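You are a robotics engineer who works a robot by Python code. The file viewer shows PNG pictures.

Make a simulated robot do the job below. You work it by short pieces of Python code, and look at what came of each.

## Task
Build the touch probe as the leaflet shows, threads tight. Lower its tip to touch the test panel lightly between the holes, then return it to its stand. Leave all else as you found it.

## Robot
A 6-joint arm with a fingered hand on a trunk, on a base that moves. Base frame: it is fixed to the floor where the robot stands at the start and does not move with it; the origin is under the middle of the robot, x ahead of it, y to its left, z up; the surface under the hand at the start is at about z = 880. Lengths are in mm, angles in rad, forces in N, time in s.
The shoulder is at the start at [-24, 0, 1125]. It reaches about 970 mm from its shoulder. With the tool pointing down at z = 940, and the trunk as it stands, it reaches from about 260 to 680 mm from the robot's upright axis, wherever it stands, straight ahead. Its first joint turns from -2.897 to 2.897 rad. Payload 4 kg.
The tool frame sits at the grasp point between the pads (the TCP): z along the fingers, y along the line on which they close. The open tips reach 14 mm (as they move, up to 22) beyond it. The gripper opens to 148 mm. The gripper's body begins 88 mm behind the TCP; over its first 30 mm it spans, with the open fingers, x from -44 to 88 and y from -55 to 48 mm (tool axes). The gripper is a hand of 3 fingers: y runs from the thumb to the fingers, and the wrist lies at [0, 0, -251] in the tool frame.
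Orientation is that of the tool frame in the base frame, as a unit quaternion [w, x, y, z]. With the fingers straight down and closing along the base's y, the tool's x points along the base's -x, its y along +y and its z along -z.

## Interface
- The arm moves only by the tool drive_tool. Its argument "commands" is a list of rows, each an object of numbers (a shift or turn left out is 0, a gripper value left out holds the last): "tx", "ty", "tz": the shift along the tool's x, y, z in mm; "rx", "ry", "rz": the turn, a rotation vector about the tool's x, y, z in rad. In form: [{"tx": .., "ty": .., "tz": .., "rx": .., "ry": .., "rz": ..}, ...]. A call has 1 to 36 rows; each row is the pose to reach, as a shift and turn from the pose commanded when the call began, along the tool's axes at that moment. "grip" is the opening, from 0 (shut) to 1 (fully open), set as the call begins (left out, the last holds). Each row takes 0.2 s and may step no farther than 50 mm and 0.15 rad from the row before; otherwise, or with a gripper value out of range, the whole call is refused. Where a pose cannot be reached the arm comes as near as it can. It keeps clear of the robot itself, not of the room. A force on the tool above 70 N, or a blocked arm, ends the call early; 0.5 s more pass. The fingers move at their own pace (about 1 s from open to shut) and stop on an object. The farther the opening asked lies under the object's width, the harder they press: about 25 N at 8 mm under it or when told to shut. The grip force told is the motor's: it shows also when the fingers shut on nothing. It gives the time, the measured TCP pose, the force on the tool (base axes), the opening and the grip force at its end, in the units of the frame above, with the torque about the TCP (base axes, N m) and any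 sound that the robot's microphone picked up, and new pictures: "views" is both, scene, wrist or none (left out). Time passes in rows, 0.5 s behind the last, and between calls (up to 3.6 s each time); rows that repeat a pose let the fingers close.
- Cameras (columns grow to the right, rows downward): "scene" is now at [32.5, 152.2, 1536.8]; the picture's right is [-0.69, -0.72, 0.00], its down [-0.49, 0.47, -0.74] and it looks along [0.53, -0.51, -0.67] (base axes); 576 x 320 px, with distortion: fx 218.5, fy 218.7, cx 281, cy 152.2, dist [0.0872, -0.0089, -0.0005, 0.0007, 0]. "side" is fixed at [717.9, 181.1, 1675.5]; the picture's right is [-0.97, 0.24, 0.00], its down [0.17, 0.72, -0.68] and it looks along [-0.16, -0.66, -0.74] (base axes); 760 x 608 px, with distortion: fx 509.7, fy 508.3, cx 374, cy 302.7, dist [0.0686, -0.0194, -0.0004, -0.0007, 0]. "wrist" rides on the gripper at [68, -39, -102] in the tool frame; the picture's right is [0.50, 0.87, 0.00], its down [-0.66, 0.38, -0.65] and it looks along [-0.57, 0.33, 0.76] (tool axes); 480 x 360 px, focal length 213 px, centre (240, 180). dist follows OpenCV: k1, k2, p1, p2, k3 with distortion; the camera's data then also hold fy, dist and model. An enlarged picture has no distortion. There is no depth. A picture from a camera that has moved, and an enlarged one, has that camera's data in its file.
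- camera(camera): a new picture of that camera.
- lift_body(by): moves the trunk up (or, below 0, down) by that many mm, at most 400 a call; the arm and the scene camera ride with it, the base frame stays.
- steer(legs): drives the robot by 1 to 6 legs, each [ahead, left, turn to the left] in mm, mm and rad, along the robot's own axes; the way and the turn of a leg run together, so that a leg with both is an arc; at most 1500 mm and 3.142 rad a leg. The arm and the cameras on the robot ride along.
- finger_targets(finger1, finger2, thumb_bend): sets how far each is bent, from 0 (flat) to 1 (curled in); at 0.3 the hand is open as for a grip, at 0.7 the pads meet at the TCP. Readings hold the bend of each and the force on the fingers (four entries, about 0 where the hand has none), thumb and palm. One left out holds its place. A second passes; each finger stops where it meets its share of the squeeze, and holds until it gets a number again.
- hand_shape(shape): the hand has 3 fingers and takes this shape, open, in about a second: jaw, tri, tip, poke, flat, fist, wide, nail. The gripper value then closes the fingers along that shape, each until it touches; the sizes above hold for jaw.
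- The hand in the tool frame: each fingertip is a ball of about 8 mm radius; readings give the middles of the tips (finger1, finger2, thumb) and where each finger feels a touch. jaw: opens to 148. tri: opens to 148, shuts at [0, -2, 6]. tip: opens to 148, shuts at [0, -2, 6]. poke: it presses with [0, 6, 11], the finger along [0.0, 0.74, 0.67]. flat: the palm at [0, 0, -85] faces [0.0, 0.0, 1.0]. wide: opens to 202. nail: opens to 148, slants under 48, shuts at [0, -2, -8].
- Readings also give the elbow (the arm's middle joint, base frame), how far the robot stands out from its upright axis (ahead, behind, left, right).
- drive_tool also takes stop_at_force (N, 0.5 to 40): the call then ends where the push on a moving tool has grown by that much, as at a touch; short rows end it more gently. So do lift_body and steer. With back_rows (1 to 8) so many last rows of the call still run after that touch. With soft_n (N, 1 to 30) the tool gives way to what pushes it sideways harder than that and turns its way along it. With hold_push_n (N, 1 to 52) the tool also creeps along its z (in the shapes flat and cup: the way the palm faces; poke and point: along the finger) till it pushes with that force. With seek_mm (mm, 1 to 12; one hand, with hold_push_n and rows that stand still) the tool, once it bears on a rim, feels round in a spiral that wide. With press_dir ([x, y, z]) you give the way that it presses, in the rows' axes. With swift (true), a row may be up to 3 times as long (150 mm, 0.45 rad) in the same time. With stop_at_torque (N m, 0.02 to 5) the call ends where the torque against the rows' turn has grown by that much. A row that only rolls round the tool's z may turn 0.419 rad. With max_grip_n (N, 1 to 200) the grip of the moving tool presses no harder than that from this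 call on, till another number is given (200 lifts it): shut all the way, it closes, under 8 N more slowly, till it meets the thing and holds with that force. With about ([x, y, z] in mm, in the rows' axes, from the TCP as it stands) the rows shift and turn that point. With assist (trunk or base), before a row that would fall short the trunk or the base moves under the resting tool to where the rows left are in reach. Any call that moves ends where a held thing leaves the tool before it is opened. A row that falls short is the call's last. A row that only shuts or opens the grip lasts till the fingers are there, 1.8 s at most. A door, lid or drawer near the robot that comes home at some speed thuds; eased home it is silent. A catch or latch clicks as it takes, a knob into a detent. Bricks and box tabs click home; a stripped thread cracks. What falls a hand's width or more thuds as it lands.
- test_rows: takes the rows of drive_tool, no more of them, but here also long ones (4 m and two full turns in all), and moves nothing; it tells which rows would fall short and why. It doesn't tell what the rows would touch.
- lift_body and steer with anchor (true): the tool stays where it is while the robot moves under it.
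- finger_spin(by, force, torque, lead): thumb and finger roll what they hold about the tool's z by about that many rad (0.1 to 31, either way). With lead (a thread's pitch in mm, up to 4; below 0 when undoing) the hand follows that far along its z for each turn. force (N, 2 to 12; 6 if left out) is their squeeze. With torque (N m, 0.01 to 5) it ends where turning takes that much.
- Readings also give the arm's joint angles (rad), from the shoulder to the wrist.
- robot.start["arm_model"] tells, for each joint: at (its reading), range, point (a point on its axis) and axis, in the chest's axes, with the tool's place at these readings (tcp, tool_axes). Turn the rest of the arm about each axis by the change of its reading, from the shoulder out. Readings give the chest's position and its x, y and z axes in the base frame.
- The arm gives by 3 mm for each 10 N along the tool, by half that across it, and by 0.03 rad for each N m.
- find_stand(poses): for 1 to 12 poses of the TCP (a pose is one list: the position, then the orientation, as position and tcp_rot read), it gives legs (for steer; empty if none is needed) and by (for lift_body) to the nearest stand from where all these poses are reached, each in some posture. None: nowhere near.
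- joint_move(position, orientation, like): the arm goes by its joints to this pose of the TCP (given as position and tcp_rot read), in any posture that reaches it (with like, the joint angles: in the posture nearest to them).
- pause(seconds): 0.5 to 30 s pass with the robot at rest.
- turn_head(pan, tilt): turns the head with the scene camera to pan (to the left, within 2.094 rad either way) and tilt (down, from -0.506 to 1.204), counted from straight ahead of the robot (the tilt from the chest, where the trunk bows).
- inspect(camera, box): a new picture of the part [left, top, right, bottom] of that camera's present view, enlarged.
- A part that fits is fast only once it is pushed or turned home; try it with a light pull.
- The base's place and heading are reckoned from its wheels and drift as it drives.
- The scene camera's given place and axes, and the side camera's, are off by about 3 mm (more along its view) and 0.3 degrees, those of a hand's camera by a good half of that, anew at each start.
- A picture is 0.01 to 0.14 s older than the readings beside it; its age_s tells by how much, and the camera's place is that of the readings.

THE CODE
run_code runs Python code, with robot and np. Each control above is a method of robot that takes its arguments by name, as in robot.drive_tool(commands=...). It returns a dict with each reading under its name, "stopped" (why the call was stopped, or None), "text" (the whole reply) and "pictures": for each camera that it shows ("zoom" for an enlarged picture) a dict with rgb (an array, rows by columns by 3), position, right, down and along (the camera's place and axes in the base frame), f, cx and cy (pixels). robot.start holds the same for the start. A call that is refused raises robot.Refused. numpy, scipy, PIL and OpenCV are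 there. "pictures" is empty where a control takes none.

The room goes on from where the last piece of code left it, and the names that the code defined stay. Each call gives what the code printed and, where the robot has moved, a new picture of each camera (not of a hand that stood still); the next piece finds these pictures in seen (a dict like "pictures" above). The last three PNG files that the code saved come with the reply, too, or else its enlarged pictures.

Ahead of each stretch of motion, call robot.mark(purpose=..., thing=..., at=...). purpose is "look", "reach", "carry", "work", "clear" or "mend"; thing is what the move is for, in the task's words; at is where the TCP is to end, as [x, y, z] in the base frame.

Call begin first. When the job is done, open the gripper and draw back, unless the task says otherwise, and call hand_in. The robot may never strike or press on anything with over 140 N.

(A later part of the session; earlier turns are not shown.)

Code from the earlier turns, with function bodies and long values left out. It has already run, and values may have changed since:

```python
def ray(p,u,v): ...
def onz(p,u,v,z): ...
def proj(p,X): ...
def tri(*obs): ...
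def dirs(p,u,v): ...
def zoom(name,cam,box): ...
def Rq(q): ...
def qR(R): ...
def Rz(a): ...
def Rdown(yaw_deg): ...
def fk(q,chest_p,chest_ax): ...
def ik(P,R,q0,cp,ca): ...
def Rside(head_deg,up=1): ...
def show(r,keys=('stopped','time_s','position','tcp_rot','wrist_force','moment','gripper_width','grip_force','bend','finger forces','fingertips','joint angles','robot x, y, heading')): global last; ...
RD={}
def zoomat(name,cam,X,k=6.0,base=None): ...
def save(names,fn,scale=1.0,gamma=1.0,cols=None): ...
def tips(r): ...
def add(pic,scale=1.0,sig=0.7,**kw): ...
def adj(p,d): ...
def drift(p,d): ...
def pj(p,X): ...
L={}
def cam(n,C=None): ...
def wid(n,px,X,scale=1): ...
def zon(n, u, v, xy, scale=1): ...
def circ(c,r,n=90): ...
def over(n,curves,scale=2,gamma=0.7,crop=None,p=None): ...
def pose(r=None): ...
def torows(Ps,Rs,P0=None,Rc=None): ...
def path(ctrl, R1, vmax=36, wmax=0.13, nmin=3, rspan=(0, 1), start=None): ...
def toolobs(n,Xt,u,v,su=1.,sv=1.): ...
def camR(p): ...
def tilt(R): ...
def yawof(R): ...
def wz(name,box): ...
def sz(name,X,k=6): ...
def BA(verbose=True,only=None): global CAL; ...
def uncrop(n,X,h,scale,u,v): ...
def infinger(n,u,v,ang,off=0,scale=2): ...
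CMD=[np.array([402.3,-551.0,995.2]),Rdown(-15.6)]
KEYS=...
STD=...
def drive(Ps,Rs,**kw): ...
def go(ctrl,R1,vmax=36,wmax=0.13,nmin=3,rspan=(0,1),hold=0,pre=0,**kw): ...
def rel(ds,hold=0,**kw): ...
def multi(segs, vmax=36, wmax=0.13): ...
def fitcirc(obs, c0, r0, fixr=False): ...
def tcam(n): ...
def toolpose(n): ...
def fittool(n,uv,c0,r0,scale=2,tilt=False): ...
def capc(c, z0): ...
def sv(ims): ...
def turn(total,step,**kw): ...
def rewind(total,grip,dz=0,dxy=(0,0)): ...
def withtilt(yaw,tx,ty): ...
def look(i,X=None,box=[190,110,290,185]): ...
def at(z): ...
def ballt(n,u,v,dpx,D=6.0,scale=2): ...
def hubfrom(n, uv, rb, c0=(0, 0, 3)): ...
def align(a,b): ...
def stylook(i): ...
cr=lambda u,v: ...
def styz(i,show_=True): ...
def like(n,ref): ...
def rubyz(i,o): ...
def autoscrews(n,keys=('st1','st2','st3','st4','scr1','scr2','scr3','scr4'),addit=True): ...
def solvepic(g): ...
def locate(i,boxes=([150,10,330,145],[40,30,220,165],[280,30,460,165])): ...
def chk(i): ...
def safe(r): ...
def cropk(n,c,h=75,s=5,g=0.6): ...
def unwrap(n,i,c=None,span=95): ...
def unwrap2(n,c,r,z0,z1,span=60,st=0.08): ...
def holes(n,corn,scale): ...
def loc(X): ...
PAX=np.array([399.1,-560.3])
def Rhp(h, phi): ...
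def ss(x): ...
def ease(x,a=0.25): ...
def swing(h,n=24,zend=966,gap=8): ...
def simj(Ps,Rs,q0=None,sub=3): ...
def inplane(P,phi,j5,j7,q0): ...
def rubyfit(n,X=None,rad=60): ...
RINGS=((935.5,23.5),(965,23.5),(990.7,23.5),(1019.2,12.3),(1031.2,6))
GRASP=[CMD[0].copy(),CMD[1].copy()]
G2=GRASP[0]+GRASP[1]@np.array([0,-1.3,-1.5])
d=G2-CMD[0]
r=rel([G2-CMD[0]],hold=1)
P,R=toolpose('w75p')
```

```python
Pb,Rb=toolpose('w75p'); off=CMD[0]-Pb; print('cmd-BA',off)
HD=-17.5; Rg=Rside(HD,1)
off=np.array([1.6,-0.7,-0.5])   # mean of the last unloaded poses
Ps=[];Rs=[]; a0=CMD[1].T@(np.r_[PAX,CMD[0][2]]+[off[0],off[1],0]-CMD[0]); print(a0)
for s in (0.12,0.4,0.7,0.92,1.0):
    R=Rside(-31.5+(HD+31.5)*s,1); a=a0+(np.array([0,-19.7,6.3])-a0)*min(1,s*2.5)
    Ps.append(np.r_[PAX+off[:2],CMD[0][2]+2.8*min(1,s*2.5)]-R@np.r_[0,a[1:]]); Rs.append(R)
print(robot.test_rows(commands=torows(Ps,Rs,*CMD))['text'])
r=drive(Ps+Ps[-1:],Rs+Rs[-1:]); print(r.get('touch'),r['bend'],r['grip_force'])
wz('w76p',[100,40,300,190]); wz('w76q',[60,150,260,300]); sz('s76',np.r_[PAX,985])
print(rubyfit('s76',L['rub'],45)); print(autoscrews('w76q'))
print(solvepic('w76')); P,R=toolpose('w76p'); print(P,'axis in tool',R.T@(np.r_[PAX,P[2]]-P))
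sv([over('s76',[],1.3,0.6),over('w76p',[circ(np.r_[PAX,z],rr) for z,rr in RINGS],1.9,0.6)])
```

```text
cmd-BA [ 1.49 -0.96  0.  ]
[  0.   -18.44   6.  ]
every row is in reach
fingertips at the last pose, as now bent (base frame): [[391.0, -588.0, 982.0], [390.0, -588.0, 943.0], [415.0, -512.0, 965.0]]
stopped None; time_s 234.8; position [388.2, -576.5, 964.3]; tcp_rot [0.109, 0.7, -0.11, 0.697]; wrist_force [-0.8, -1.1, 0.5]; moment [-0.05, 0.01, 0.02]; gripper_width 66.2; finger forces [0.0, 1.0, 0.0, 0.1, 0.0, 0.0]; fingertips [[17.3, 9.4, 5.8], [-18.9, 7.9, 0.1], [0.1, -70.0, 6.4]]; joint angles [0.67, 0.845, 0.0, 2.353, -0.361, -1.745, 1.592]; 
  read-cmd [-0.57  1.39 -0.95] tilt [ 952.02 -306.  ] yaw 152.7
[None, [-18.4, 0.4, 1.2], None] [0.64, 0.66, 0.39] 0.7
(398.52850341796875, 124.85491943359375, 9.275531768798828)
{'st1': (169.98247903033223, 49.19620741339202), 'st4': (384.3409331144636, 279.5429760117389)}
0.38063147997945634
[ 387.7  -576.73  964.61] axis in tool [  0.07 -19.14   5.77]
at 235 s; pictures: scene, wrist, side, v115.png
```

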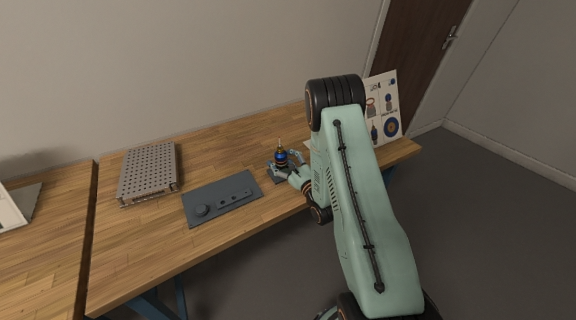

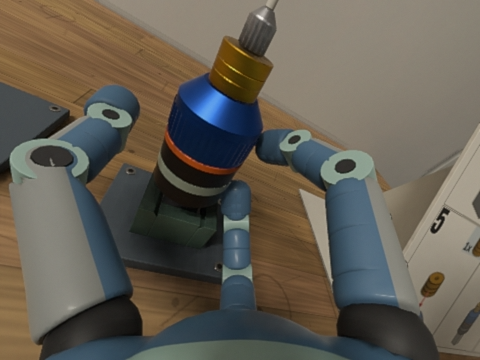

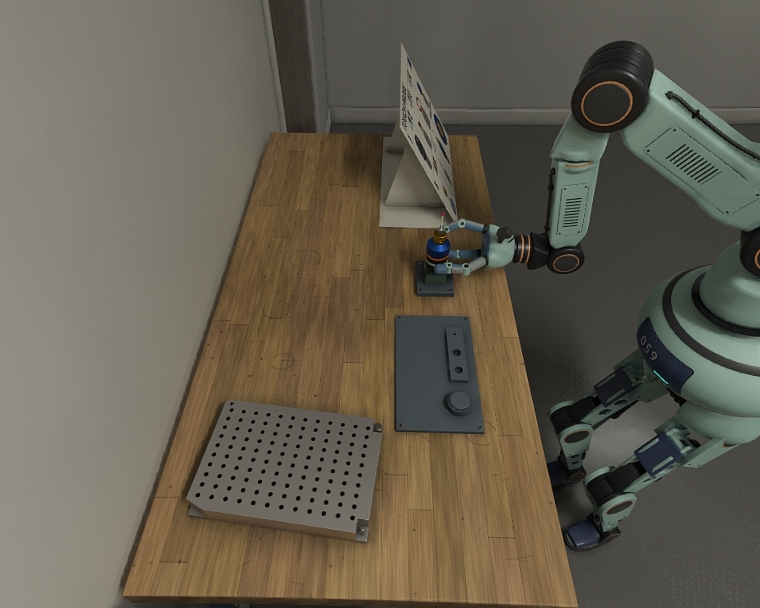

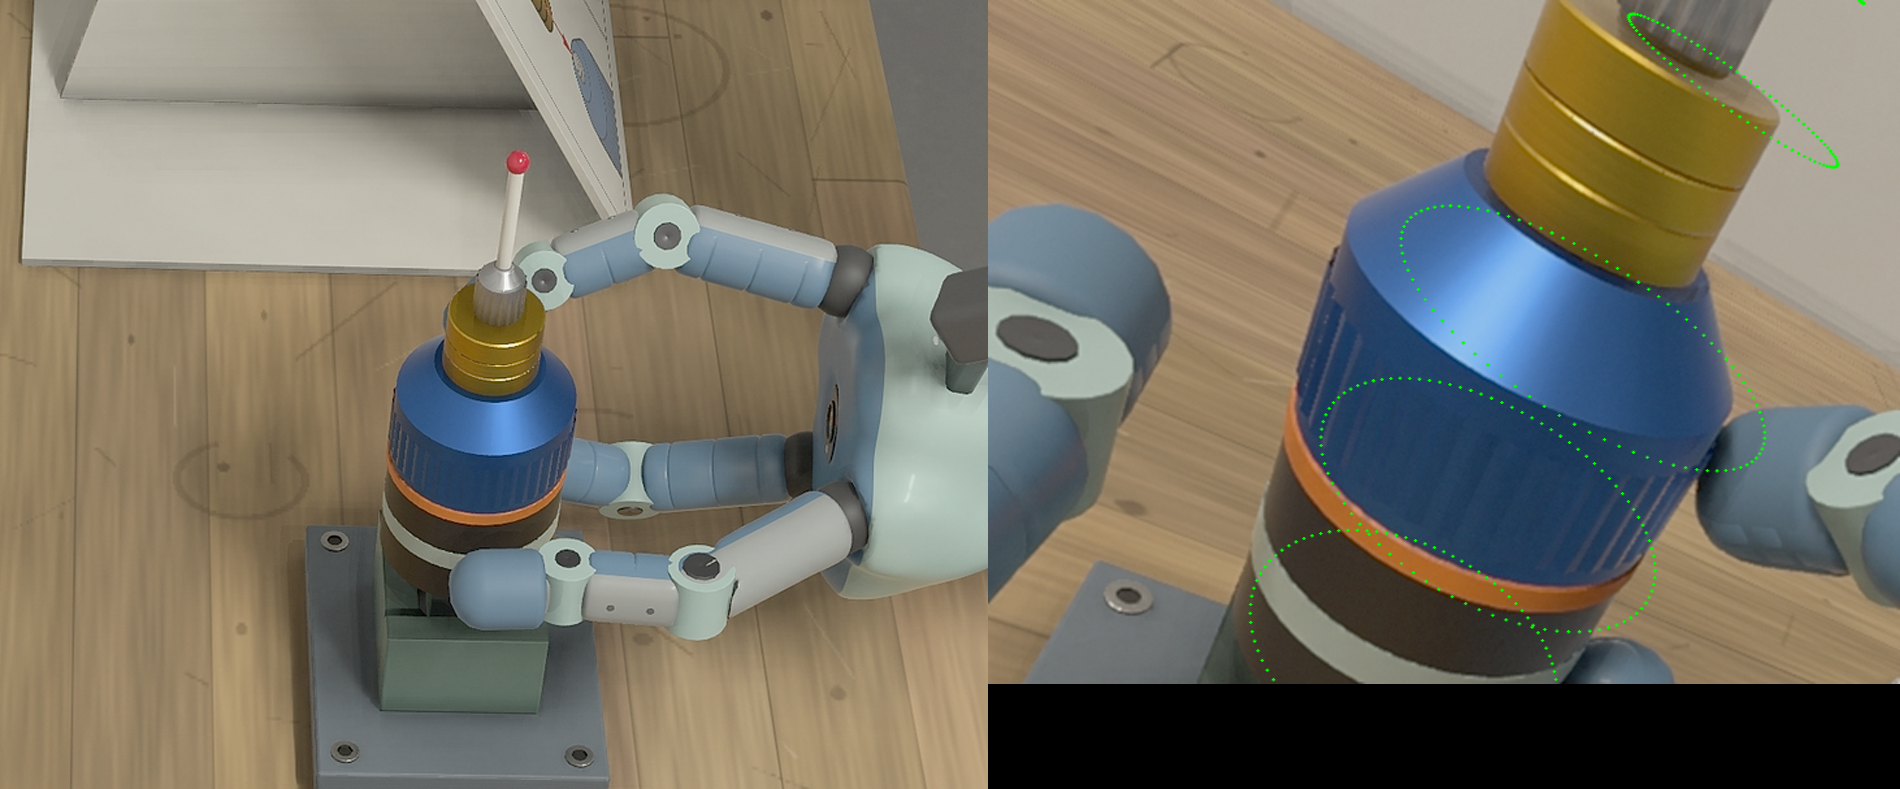

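```python
def onplane(n,uv,w,nrm_t,d0):
    Pb,Rb=toolpose(w); o,d=ray(cam(n),*uv); nrm=Rb@np.array(nrm_t); t=(d0-(o-Pb)@nrm)/(d@nrm); return Rb.T@(o+t*d-Pb)
print('thumb r=88',onplane('s68',(1020/2,865/2),'w68a',[1,0,0],10.5),onplane('s68',(810/2,877/2),'w68a',[1,0,0],10.5))
print('thumb r=70',onplane('s76',(701/1.3,566/1.3),'w76p',[1,0,0],10.5),onplane('s76',(568/1.3,559/1.3),'w76p',[1,0,0],10.5))
print('thumb r=47',onplane('s71',(628/1.3,581/1.3),'w69p',[1,0,0],10.5))
for k,v in RD.items():
    if v.get('shape')=='jaw' and v['gripper_width']>58 and k[-1] in 'as': print(k,v['gripper_width'],v['fingertips'],v['bend'])
```

```text
thumb r=88 [ 10.5  -66.77 -46.75] [ 10.5  -80.07 -15.25]
thumb r=70 [ 10.5  -69.29 -49.99] [ 10.5  -69.12 -16.06]
thumb r=47 [ 10.5  -67.06 -44.33]
w1s 148.0 [[71.2, 41.0, 6.1], [-71.1, 41.1, 6.2], [0.6, -81.8, 6.0]] [0.3, 0.3, 0.3]
c1s 148.0 [[71.2, 41.0, 6.1], [-71.1, 41.1, 6.2], [0.6, -81.8, 6.0]] [0.3, 0.3, 0.3]
s1s 148.0 [[71.2, 41.0, 6.1], [-71.1, 41.1, 6.2], [0.6, -81.8, 6.0]] [0.3, 0.3, 0.3]
w0a 148.0 [[71.2, 41.0, 6.1], [-71.1, 41.1, 6.2], [0.6, -81.8, 6.0]] [0.3, 0.3, 0.3]
w12a 67.3 [[36.0, 19.5, 6.5], [-34.7, 19.6, 6.1], [0.6, -41.4, 5.8]] [0.52, 0.52, 0.52]
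w17a 68.4 [[34.4, 21.7, 5.0], [-36.4, 21.1, 5.8], [-0.3, -41.1, 5.1]] [0.52, 0.52, 0.51]
w22a 60.5 [[33.0, 19.0, 5.1], [-32.8, 18.7, 6.2], [-0.3, -38.2, 6.2]] [0.54, 0.53, 0.54]
w29a 61.2 [[33.0, 19.0, 6.0], [-33.3, 18.6, 6.0], [-0.3, -37.5, 6.1]] [0.54, 0.54, 0.53]
at 235 s; pictures: none, as the robot has not moved
```

```python
r=rel([CMD[1]@np.array([0.8,2.6,0.3])],hold=2,grip=0.61,max_grip_n=22); print(r.get('touch'),r['bend'],r['grip_force'])
wz('w77p',[100,40,300,190]); wz('w77q',[60,150,260,300]); sz('s77',np.r_[PAX,985])
print(rubyfit('s77',L['rub'],45)); print(autoscrews('w77q'))
print(solvepic('w77')); P,R=toolpose('w77p'); print(P,'axis in tool',R.T@(np.r_[PAX,P[2]]-P))
sv([over('s77',[],1.3,0.6),over('w77p',[circ(np.r_[PAX,z],rr) for z,rr in RINGS],1.9,0.6)])
```

```text
stopped None; time_s 235.6; position [387.2, -578.6, 965.2]; tcp_rot [0.11, 0.699, -0.11, 0.698]; wrist_force [0.6, 1.2, -0.5]; mean force [0.28, -0.1, -0.05]; moment [-0.01, -0.03, 0.0]; gripper_width 90.2; finger forces [0.1, 0.0, 0.0, 0.0, 0.1, 0.0]; fingertips [[46.0, 27.5, 5.5], [-47.6, 26.4, 6.0], [0.0, -52.8, 5.8]]; joint angles [0.677, 0.843, 0.0, 2.351, -0.367, -1.742, 1.593]; 
  read-cmd [-1.07  1.86 -0.85] tilt [ 951.6  -307.34] yaw 171.1
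None [0.46, 0.45, 0.45] 0.0
(396.0543518066406, 105.26087188720703, 9.414203643798828)
{'st1': (163.9979057245254, 49.58732286588943), 'st3': (383.01833922430484, 125.02606580387672), 'st4': (376.165323432341, 278.9120346550365)}
0.4508234325269219
[ 386.72 -578.51  966.29] axis in tool [  0.06 -21.15   6.14]
at 236 s; pictures: scene, wrist, side, v116.png
```

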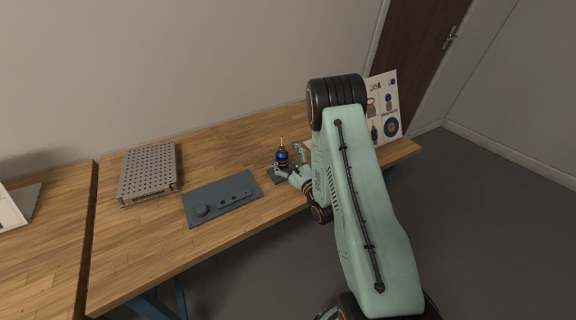

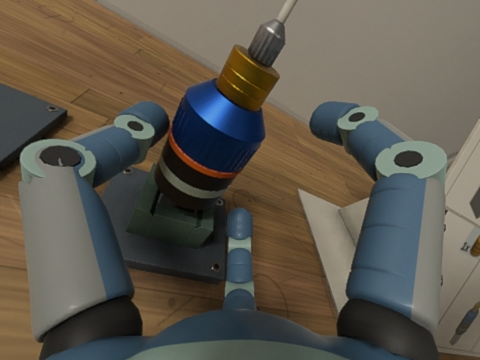

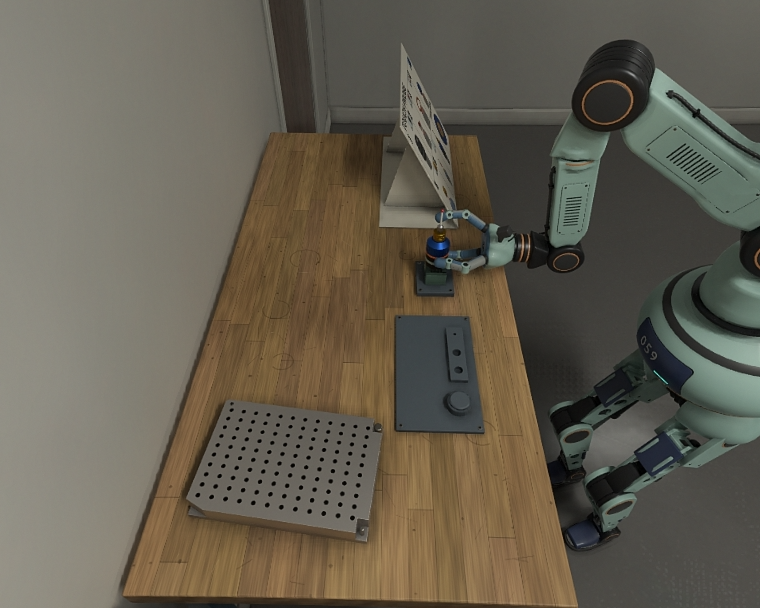

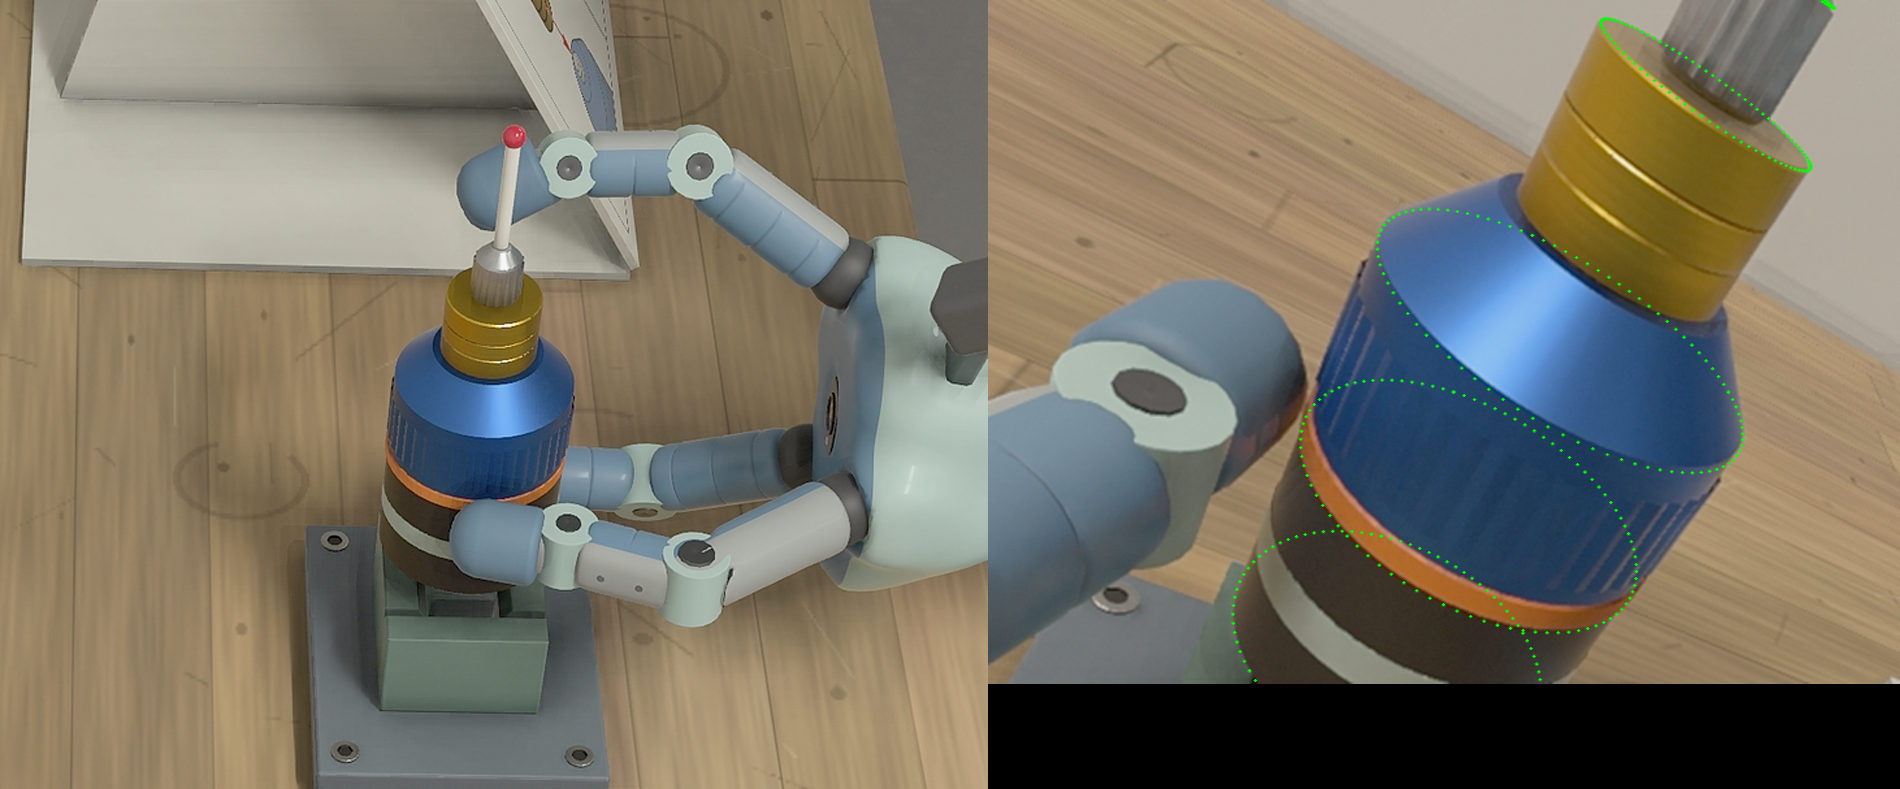

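```python
robot.mark(purpose='reach',thing='touch probe',at=[388,-579,964])
r=rel([CMD[1]@np.array([-1.8,0.5,0.7])],hold=3,grip=0,max_grip_n=7); print(r.get('touch'),r['bend'],r['grip_force'])
wz('w78p',[100,40,300,190]); wz('w78q',[60,150,260,300]); sz('s78',np.r_[PAX,985])
print(rubyfit('s78',L['rub'],45)); print(autoscrews('w78q'))
print(solvepic('w78')); P,R=toolpose('w78p'); print(P,'axis in tool',R.T@(np.r_[PAX,P[2]]-P))
sv([over('s78',[],1.3,0.6),over('w78p',[circ(np.r_[PAX,z],rr) for z,rr in RINGS],1.9,0.6)])
```

```text
stopped None; time_s 237.3; position [387.9, -580.1, 964.0]; tcp_rot [0.11, 0.699, -0.111, 0.698]; wrist_force [0.0, 0.4, -0.9]; mean force [-0.09, 0.68, -0.22]; moment [-0.03, -0.01, 0.0]; gripper_width 73.9; finger forces [0.0, 0.1, 0.0, 0.0, 0.5, 0.0]; fingertips [[32.7, 19.0, 6.2], [-34.6, 19.5, 5.2], [0.1, -51.8, 6.4]]; joint angles [0.675, 0.848, 0.0, 2.346, -0.367, -1.744, 1.593]; 
  read-cmd [-0.89  1.05 -0.25] tilt [ 951.17 -308.67] yaw 126.0
[None, None, [-0.3, -44.4, 4.9]] [0.54, 0.53, 0.46] 0.0
(395.77325439453125, 104.80232238769531, 9.33077335357666)
{'st3': (384.6470873719719, 123.46831935128337), 'st4': (378.3296117444242, 278.71612554440713)}
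0.30824071911969975
[ 387.52 -579.04  964.45] axis in tool [  0.04 -21.4    5.21]
at 239 s; pictures: scene, wrist, side, v117.png
```

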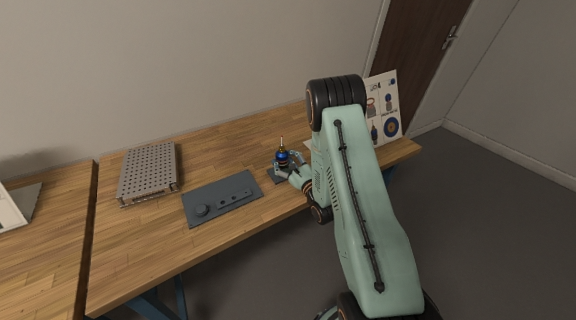

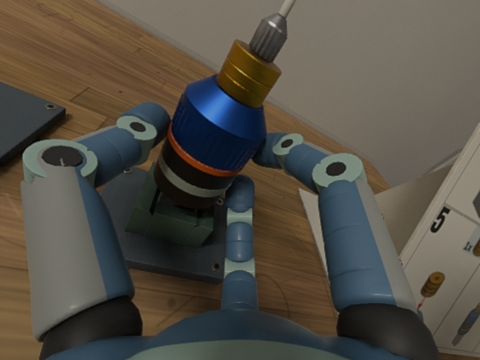

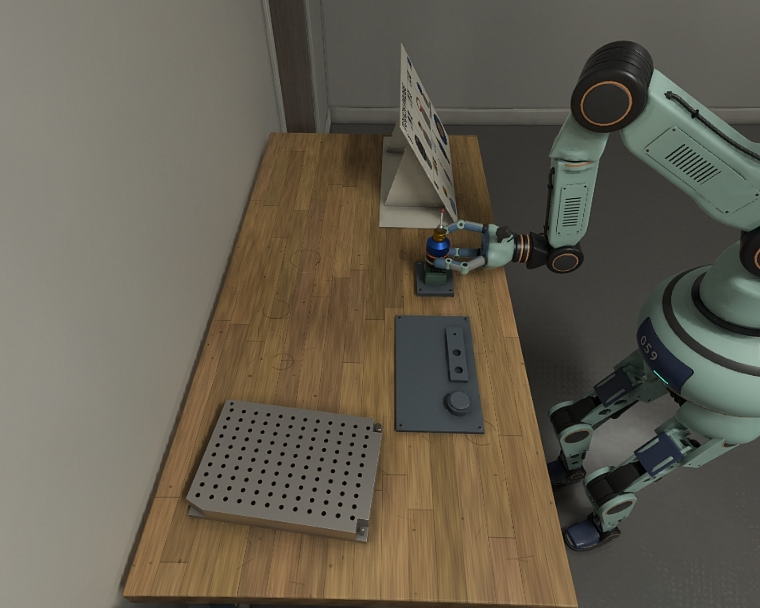

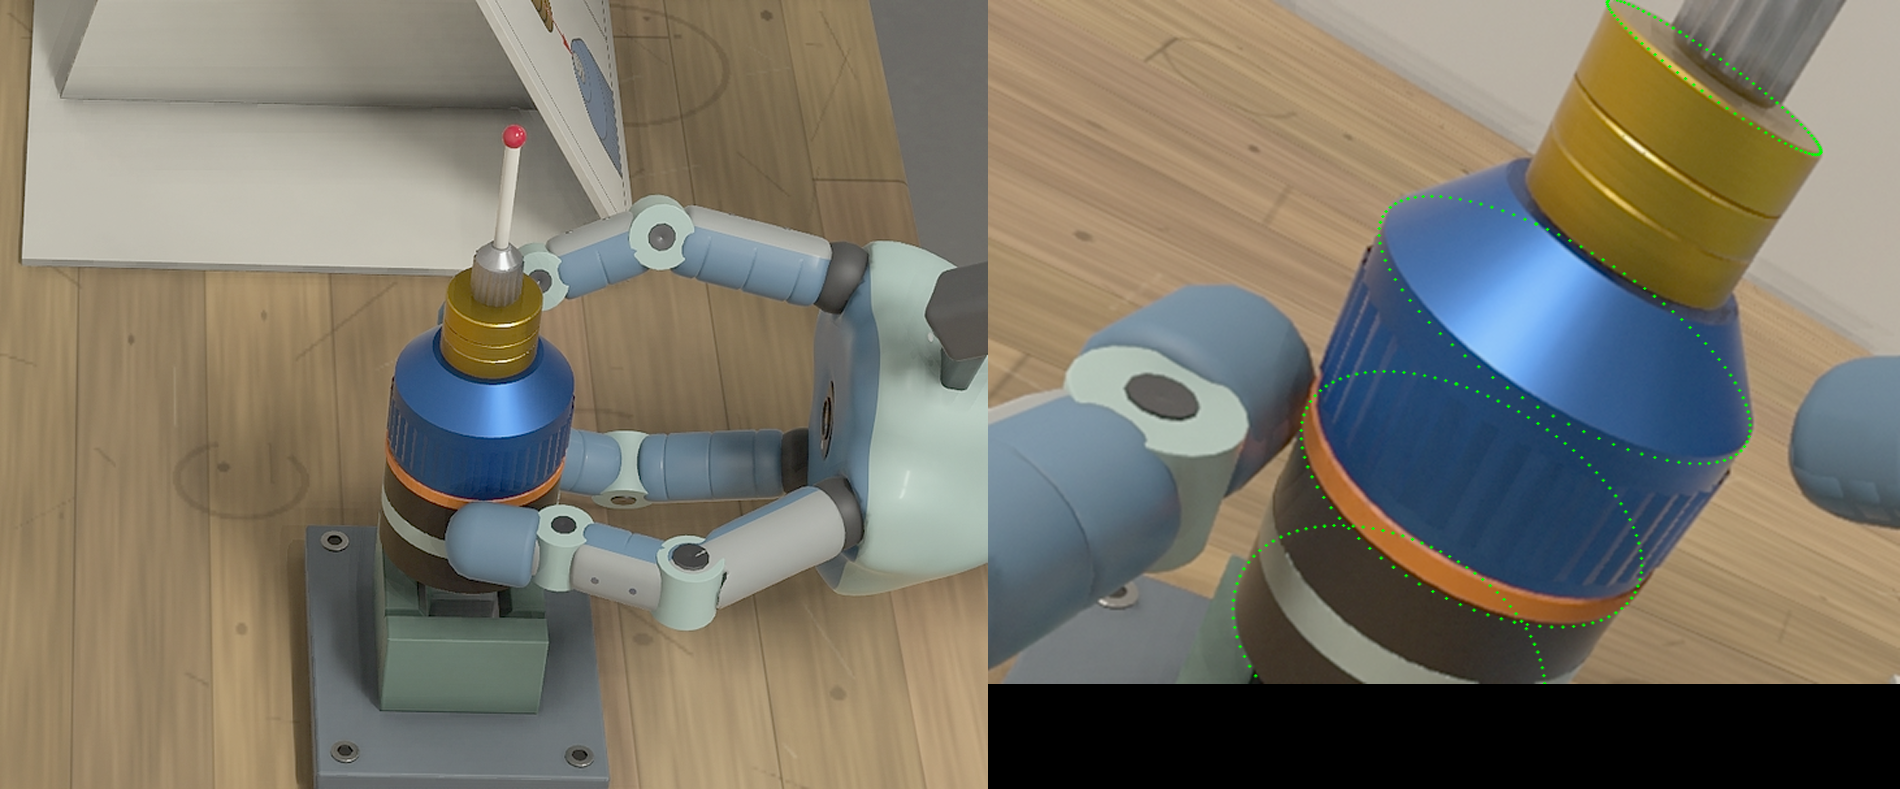

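```python
r=rel([[0,0,0]],hold=3,grip=0,max_grip_n=22); print(r.get('touch'),r['bend'],r['grip_force'])
wz('w79p',[100,40,300,190]); wz('w79q',[60,150,260,300]); sz('s79',np.r_[PAX,985])
print(rubyfit('s79',L['rub'],45)); print(autoscrews('w79q'))
print(solvepic('w79')); P,R=toolpose('w79p'); print(P,'axis in tool',R.T@(np.r_[PAX,P[2]]-P))
sv([over('s79',[],1.3,0.6),over('w79p',[circ(np.r_[PAX,z],rr) for z,rr in RINGS],1.9,0.6)])
```

```text
stopped None; time_s 240.1; position [387.9, -580.4, 963.9]; tcp_rot [0.11, 0.7, -0.111, 0.697]; wrist_force [-0.5, -0.9, 0.8]; mean force [-0.1, -0.53, 0.13]; moment [0.0, 0.03, 0.01]; gripper_width 44.5; finger forces [0.1, 22.3, 0.0, 0.1, 20.7, 0.0]; fingertips [[4.9, 3.7, 4.3], [-2.7, 4.6, 3.5], [-0.1, -51.3, 5.6]]; joint angles [0.677, 0.848, 0.0, 2.346, -0.367, -1.742, 1.592]; 
  read-cmd [-0.89  0.75 -0.35] tilt [ 951.16 -308.66] yaw 152.6
[None, [-2.1, 2.2, 5.4], [1.2, -46.6, 3.2]] [0.72, 0.71, 0.47] 21.7
(407.6542663574219, 114.48936462402344, 9.344149589538574)
{'st3': (383.7379143951275, 123.0158828276528), 'st4': (377.19053366070284, 278.75733740108325)}
0.3632027123424564
[ 387.59 -579.49  964.28] axis in tool [  0.05 -21.81   5.01]
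at 240 s; pictures: scene, wrist, side, v118.png
```

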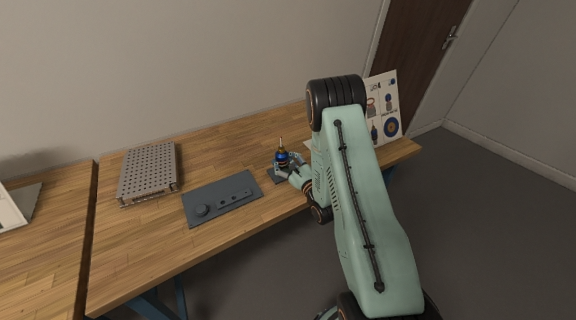

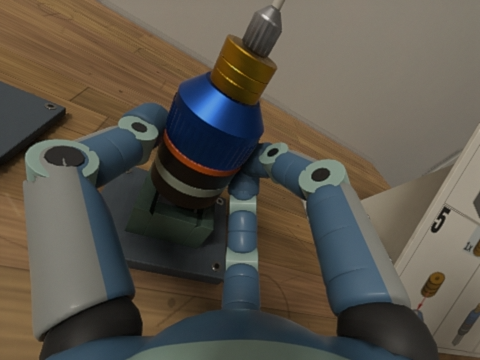

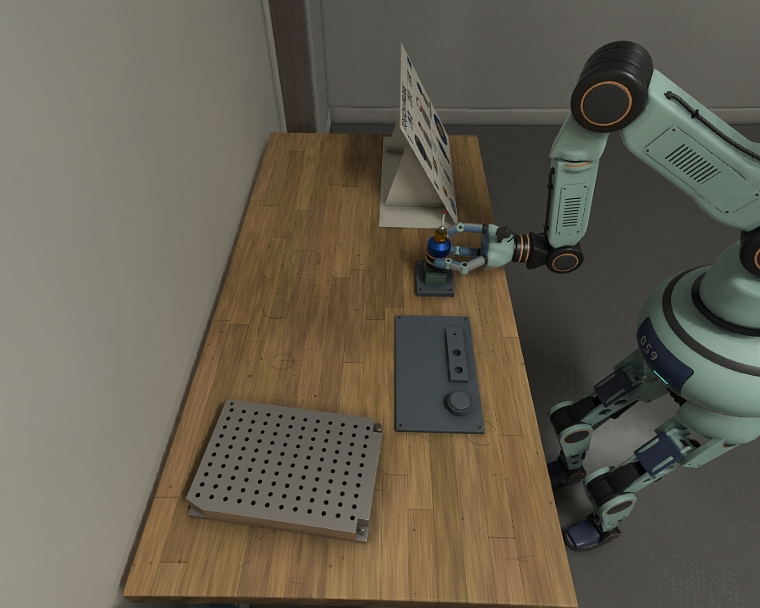

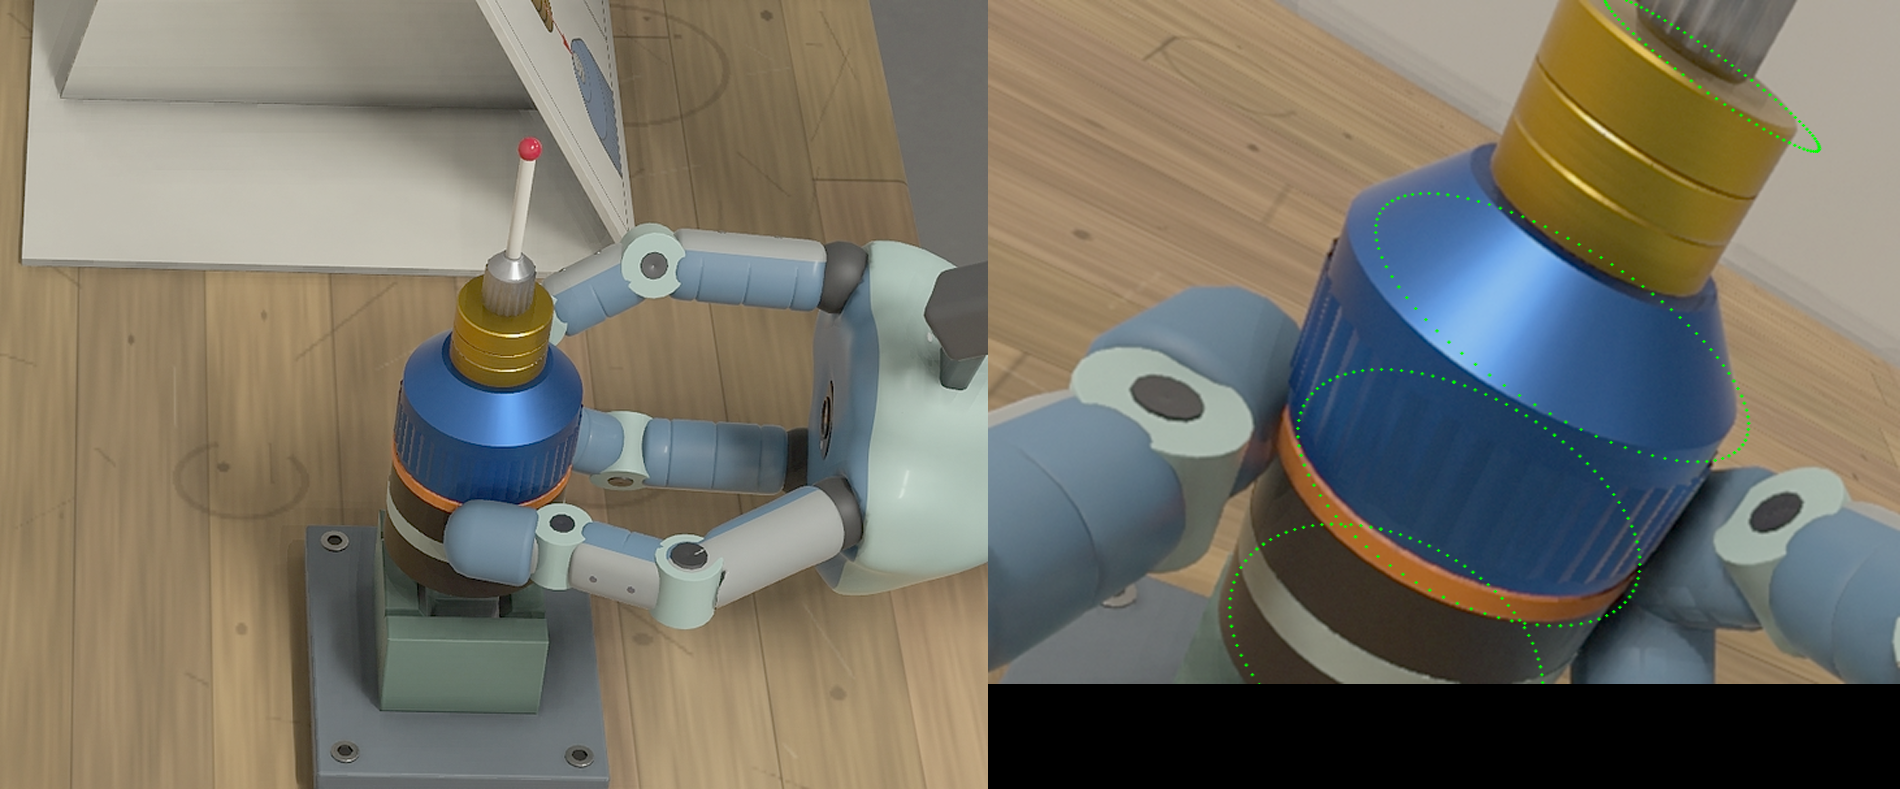

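```python
robot.mark(purpose='mend',thing='touch probe',at=[389.5,-574.5,964])
Rg=CMD[1]
r=rel([[0,0,0],[0,0,0],Rg@np.array([0,-2.8,0]),Rg@np.array([0,-5.6,0])],hold=1,grip=0.6,max_grip_n=7); print(r.get('touch'),r['bend'],r['grip_force'])
wz('w80p',[100,40,300,190]); wz('w80q',[60,150,260,300]); sz('s80',np.r_[PAX,985])
print(rubyfit('s80',L['rub'],45)); print(autoscrews('w80q'))
print(solvepic('w80')); P,R=toolpose('w80p'); print(P,'axis in tool',R.T@(np.r_[PAX,P[2]]-P))
sv([over('s80',[],1.3,0.6),over('w80p',[circ(np.r_[PAX,z],rr) for z,rr in RINGS],1.9,0.6)])
```

```text
stopped None; time_s 242.7; position [389.4, -574.3, 963.6]; tcp_rot [0.11, 0.7, -0.111, 0.697]; wrist_force [0.1, 0.1, 0.6]; moment [-0.02, 0.02, 0.03]; gripper_width 89.9; finger forces [0.0, 0.0, 0.0, 0.0, 0.0, 0.0]; fingertips [[46.4, 26.1, 5.7], [-45.1, 26.8, 5.7], [0.2, -52.6, 5.0]]; joint angles [0.661, 0.848, 0.0, 2.351, -0.351, -1.747, 1.593]; 
  read-cmd [-1.07  1.51 -0.65] tilt [ 951.16 -308.66] yaw 152.6
None [0.46, 0.46, 0.46] 0.1
(396.5106506347656, 105.34574127197266, 9.34415340423584)
{'st1': (177.78037494483652, 52.386774436723286), 'st4': (393.07588982610434, 284.1627882348913)}
0.49787117004831555
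[ 389.63 -574.5   963.78] axis in tool [  0.06 -16.43   4.62]
at 243 s; pictures: scene, wrist, side, v119.png
```

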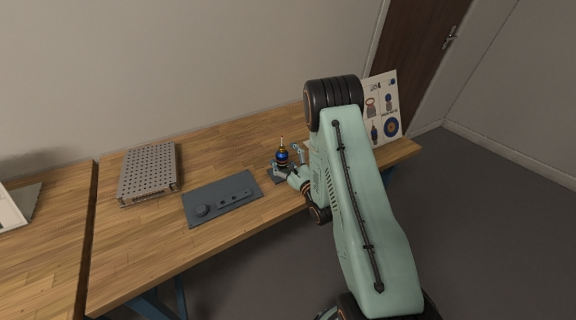

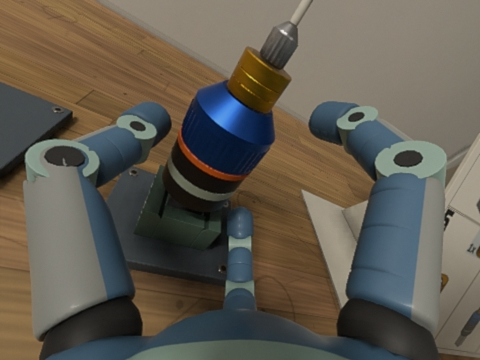

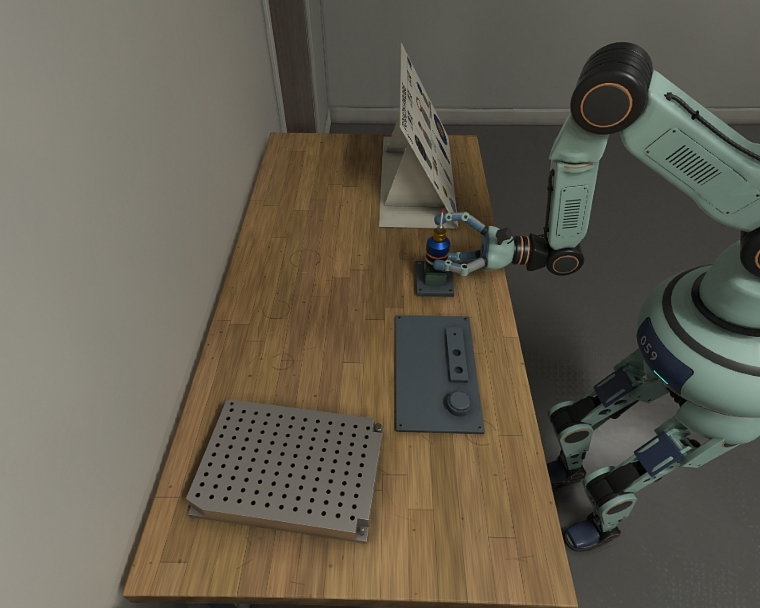

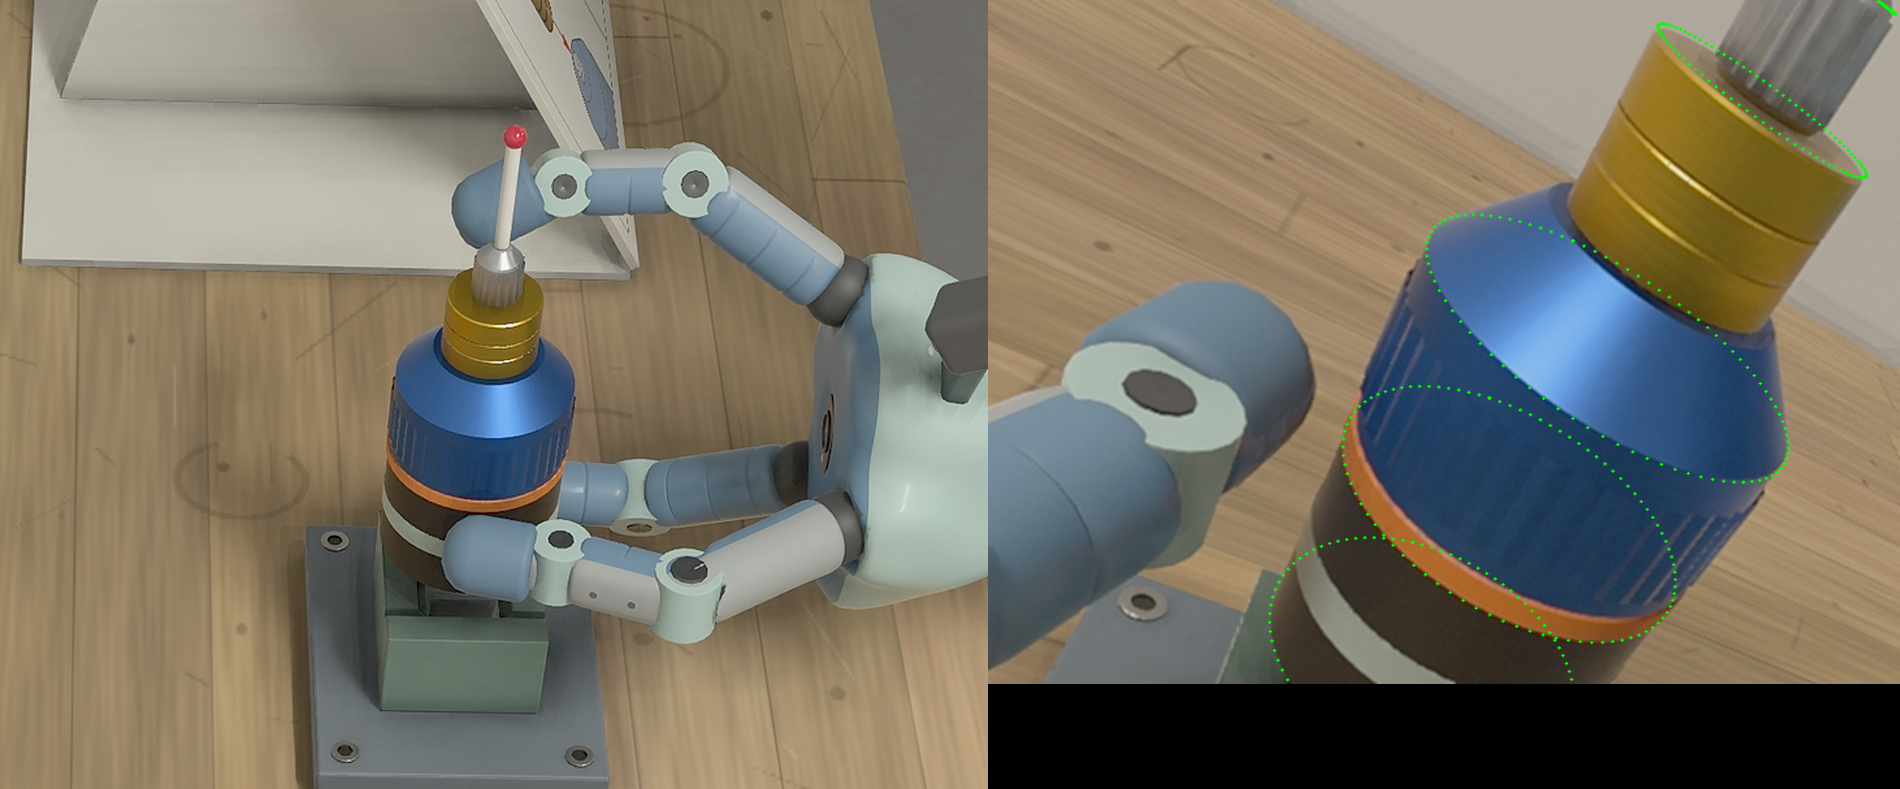

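```python
robot.mark(purpose='reach',thing='touch probe',at=[389,-573.5,964])
r=rel([Rg@np.array([0,-0.7,-0.7])],hold=11,grip=0,max_grip_n=7); print(r.get('touch'),r['bend'],r['grip_force'])
wz('w81p',[100,40,300,190]); wz('w81q',[60,150,260,300]); sz('s81',np.r_[PAX,985])
print(rubyfit('s81',L['rub'],45)); print(autoscrews('w81q'))
print(solvepic('w81')); P,R=toolpose('w81p'); print(P,'axis in tool',R.T@(np.r_[PAX,P[2]]-P))
sv([over('s81',[],1.3,0.6),over('w81p',[circ(np.r_[PAX,z],rr) for z,rr in RINGS],1.9,0.6)])
```

```text
stopped None; time_s 246.8; position [389.6, -573.8, 963.1]; tcp_rot [0.11, 0.7, -0.11, 0.697]; wrist_force [0.1, -2.0, 0.2]; mean force [-0.2, -1.49, -0.12]; moment [-0.05, 0.04, 0.03]; gripper_width 47.9; finger forces [1.1, 7.6, 0.0, 0.0, 6.9, 0.0]; fingertips [[15.1, 9.2, 2.6], [-3.3, 9.0, 4.8], [-0.2, -47.9, 6.2]]; joint angles [0.66, 0.848, 0.0, 2.351, -0.351, -1.749, 1.592]; 
  read-cmd [-0.42  1.13 -1.15] tilt [ 951.59 -307.34] yaw 171.1
[[14.4, 3.2, 2.0], [-3.3, 4.1, 5.0], [0.5, -42.5, 3.9]] [0.66, 0.7, 0.48] 7.4
(412.6428527832031, 127.42857360839844, 9.374670028686523)
{'st1': (180.86138063342122, 52.40142657314387), 'st3': (397.73090916138943, 128.08124991126252), 'st4': (395.3917232183965, 283.4942252466533)}
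0.4533194310297025
[ 389.55 -573.63  963.69] axis in tool [  0.07 -15.62   4.98]
at 247 s; pictures: scene, wrist, side, v120.png
```

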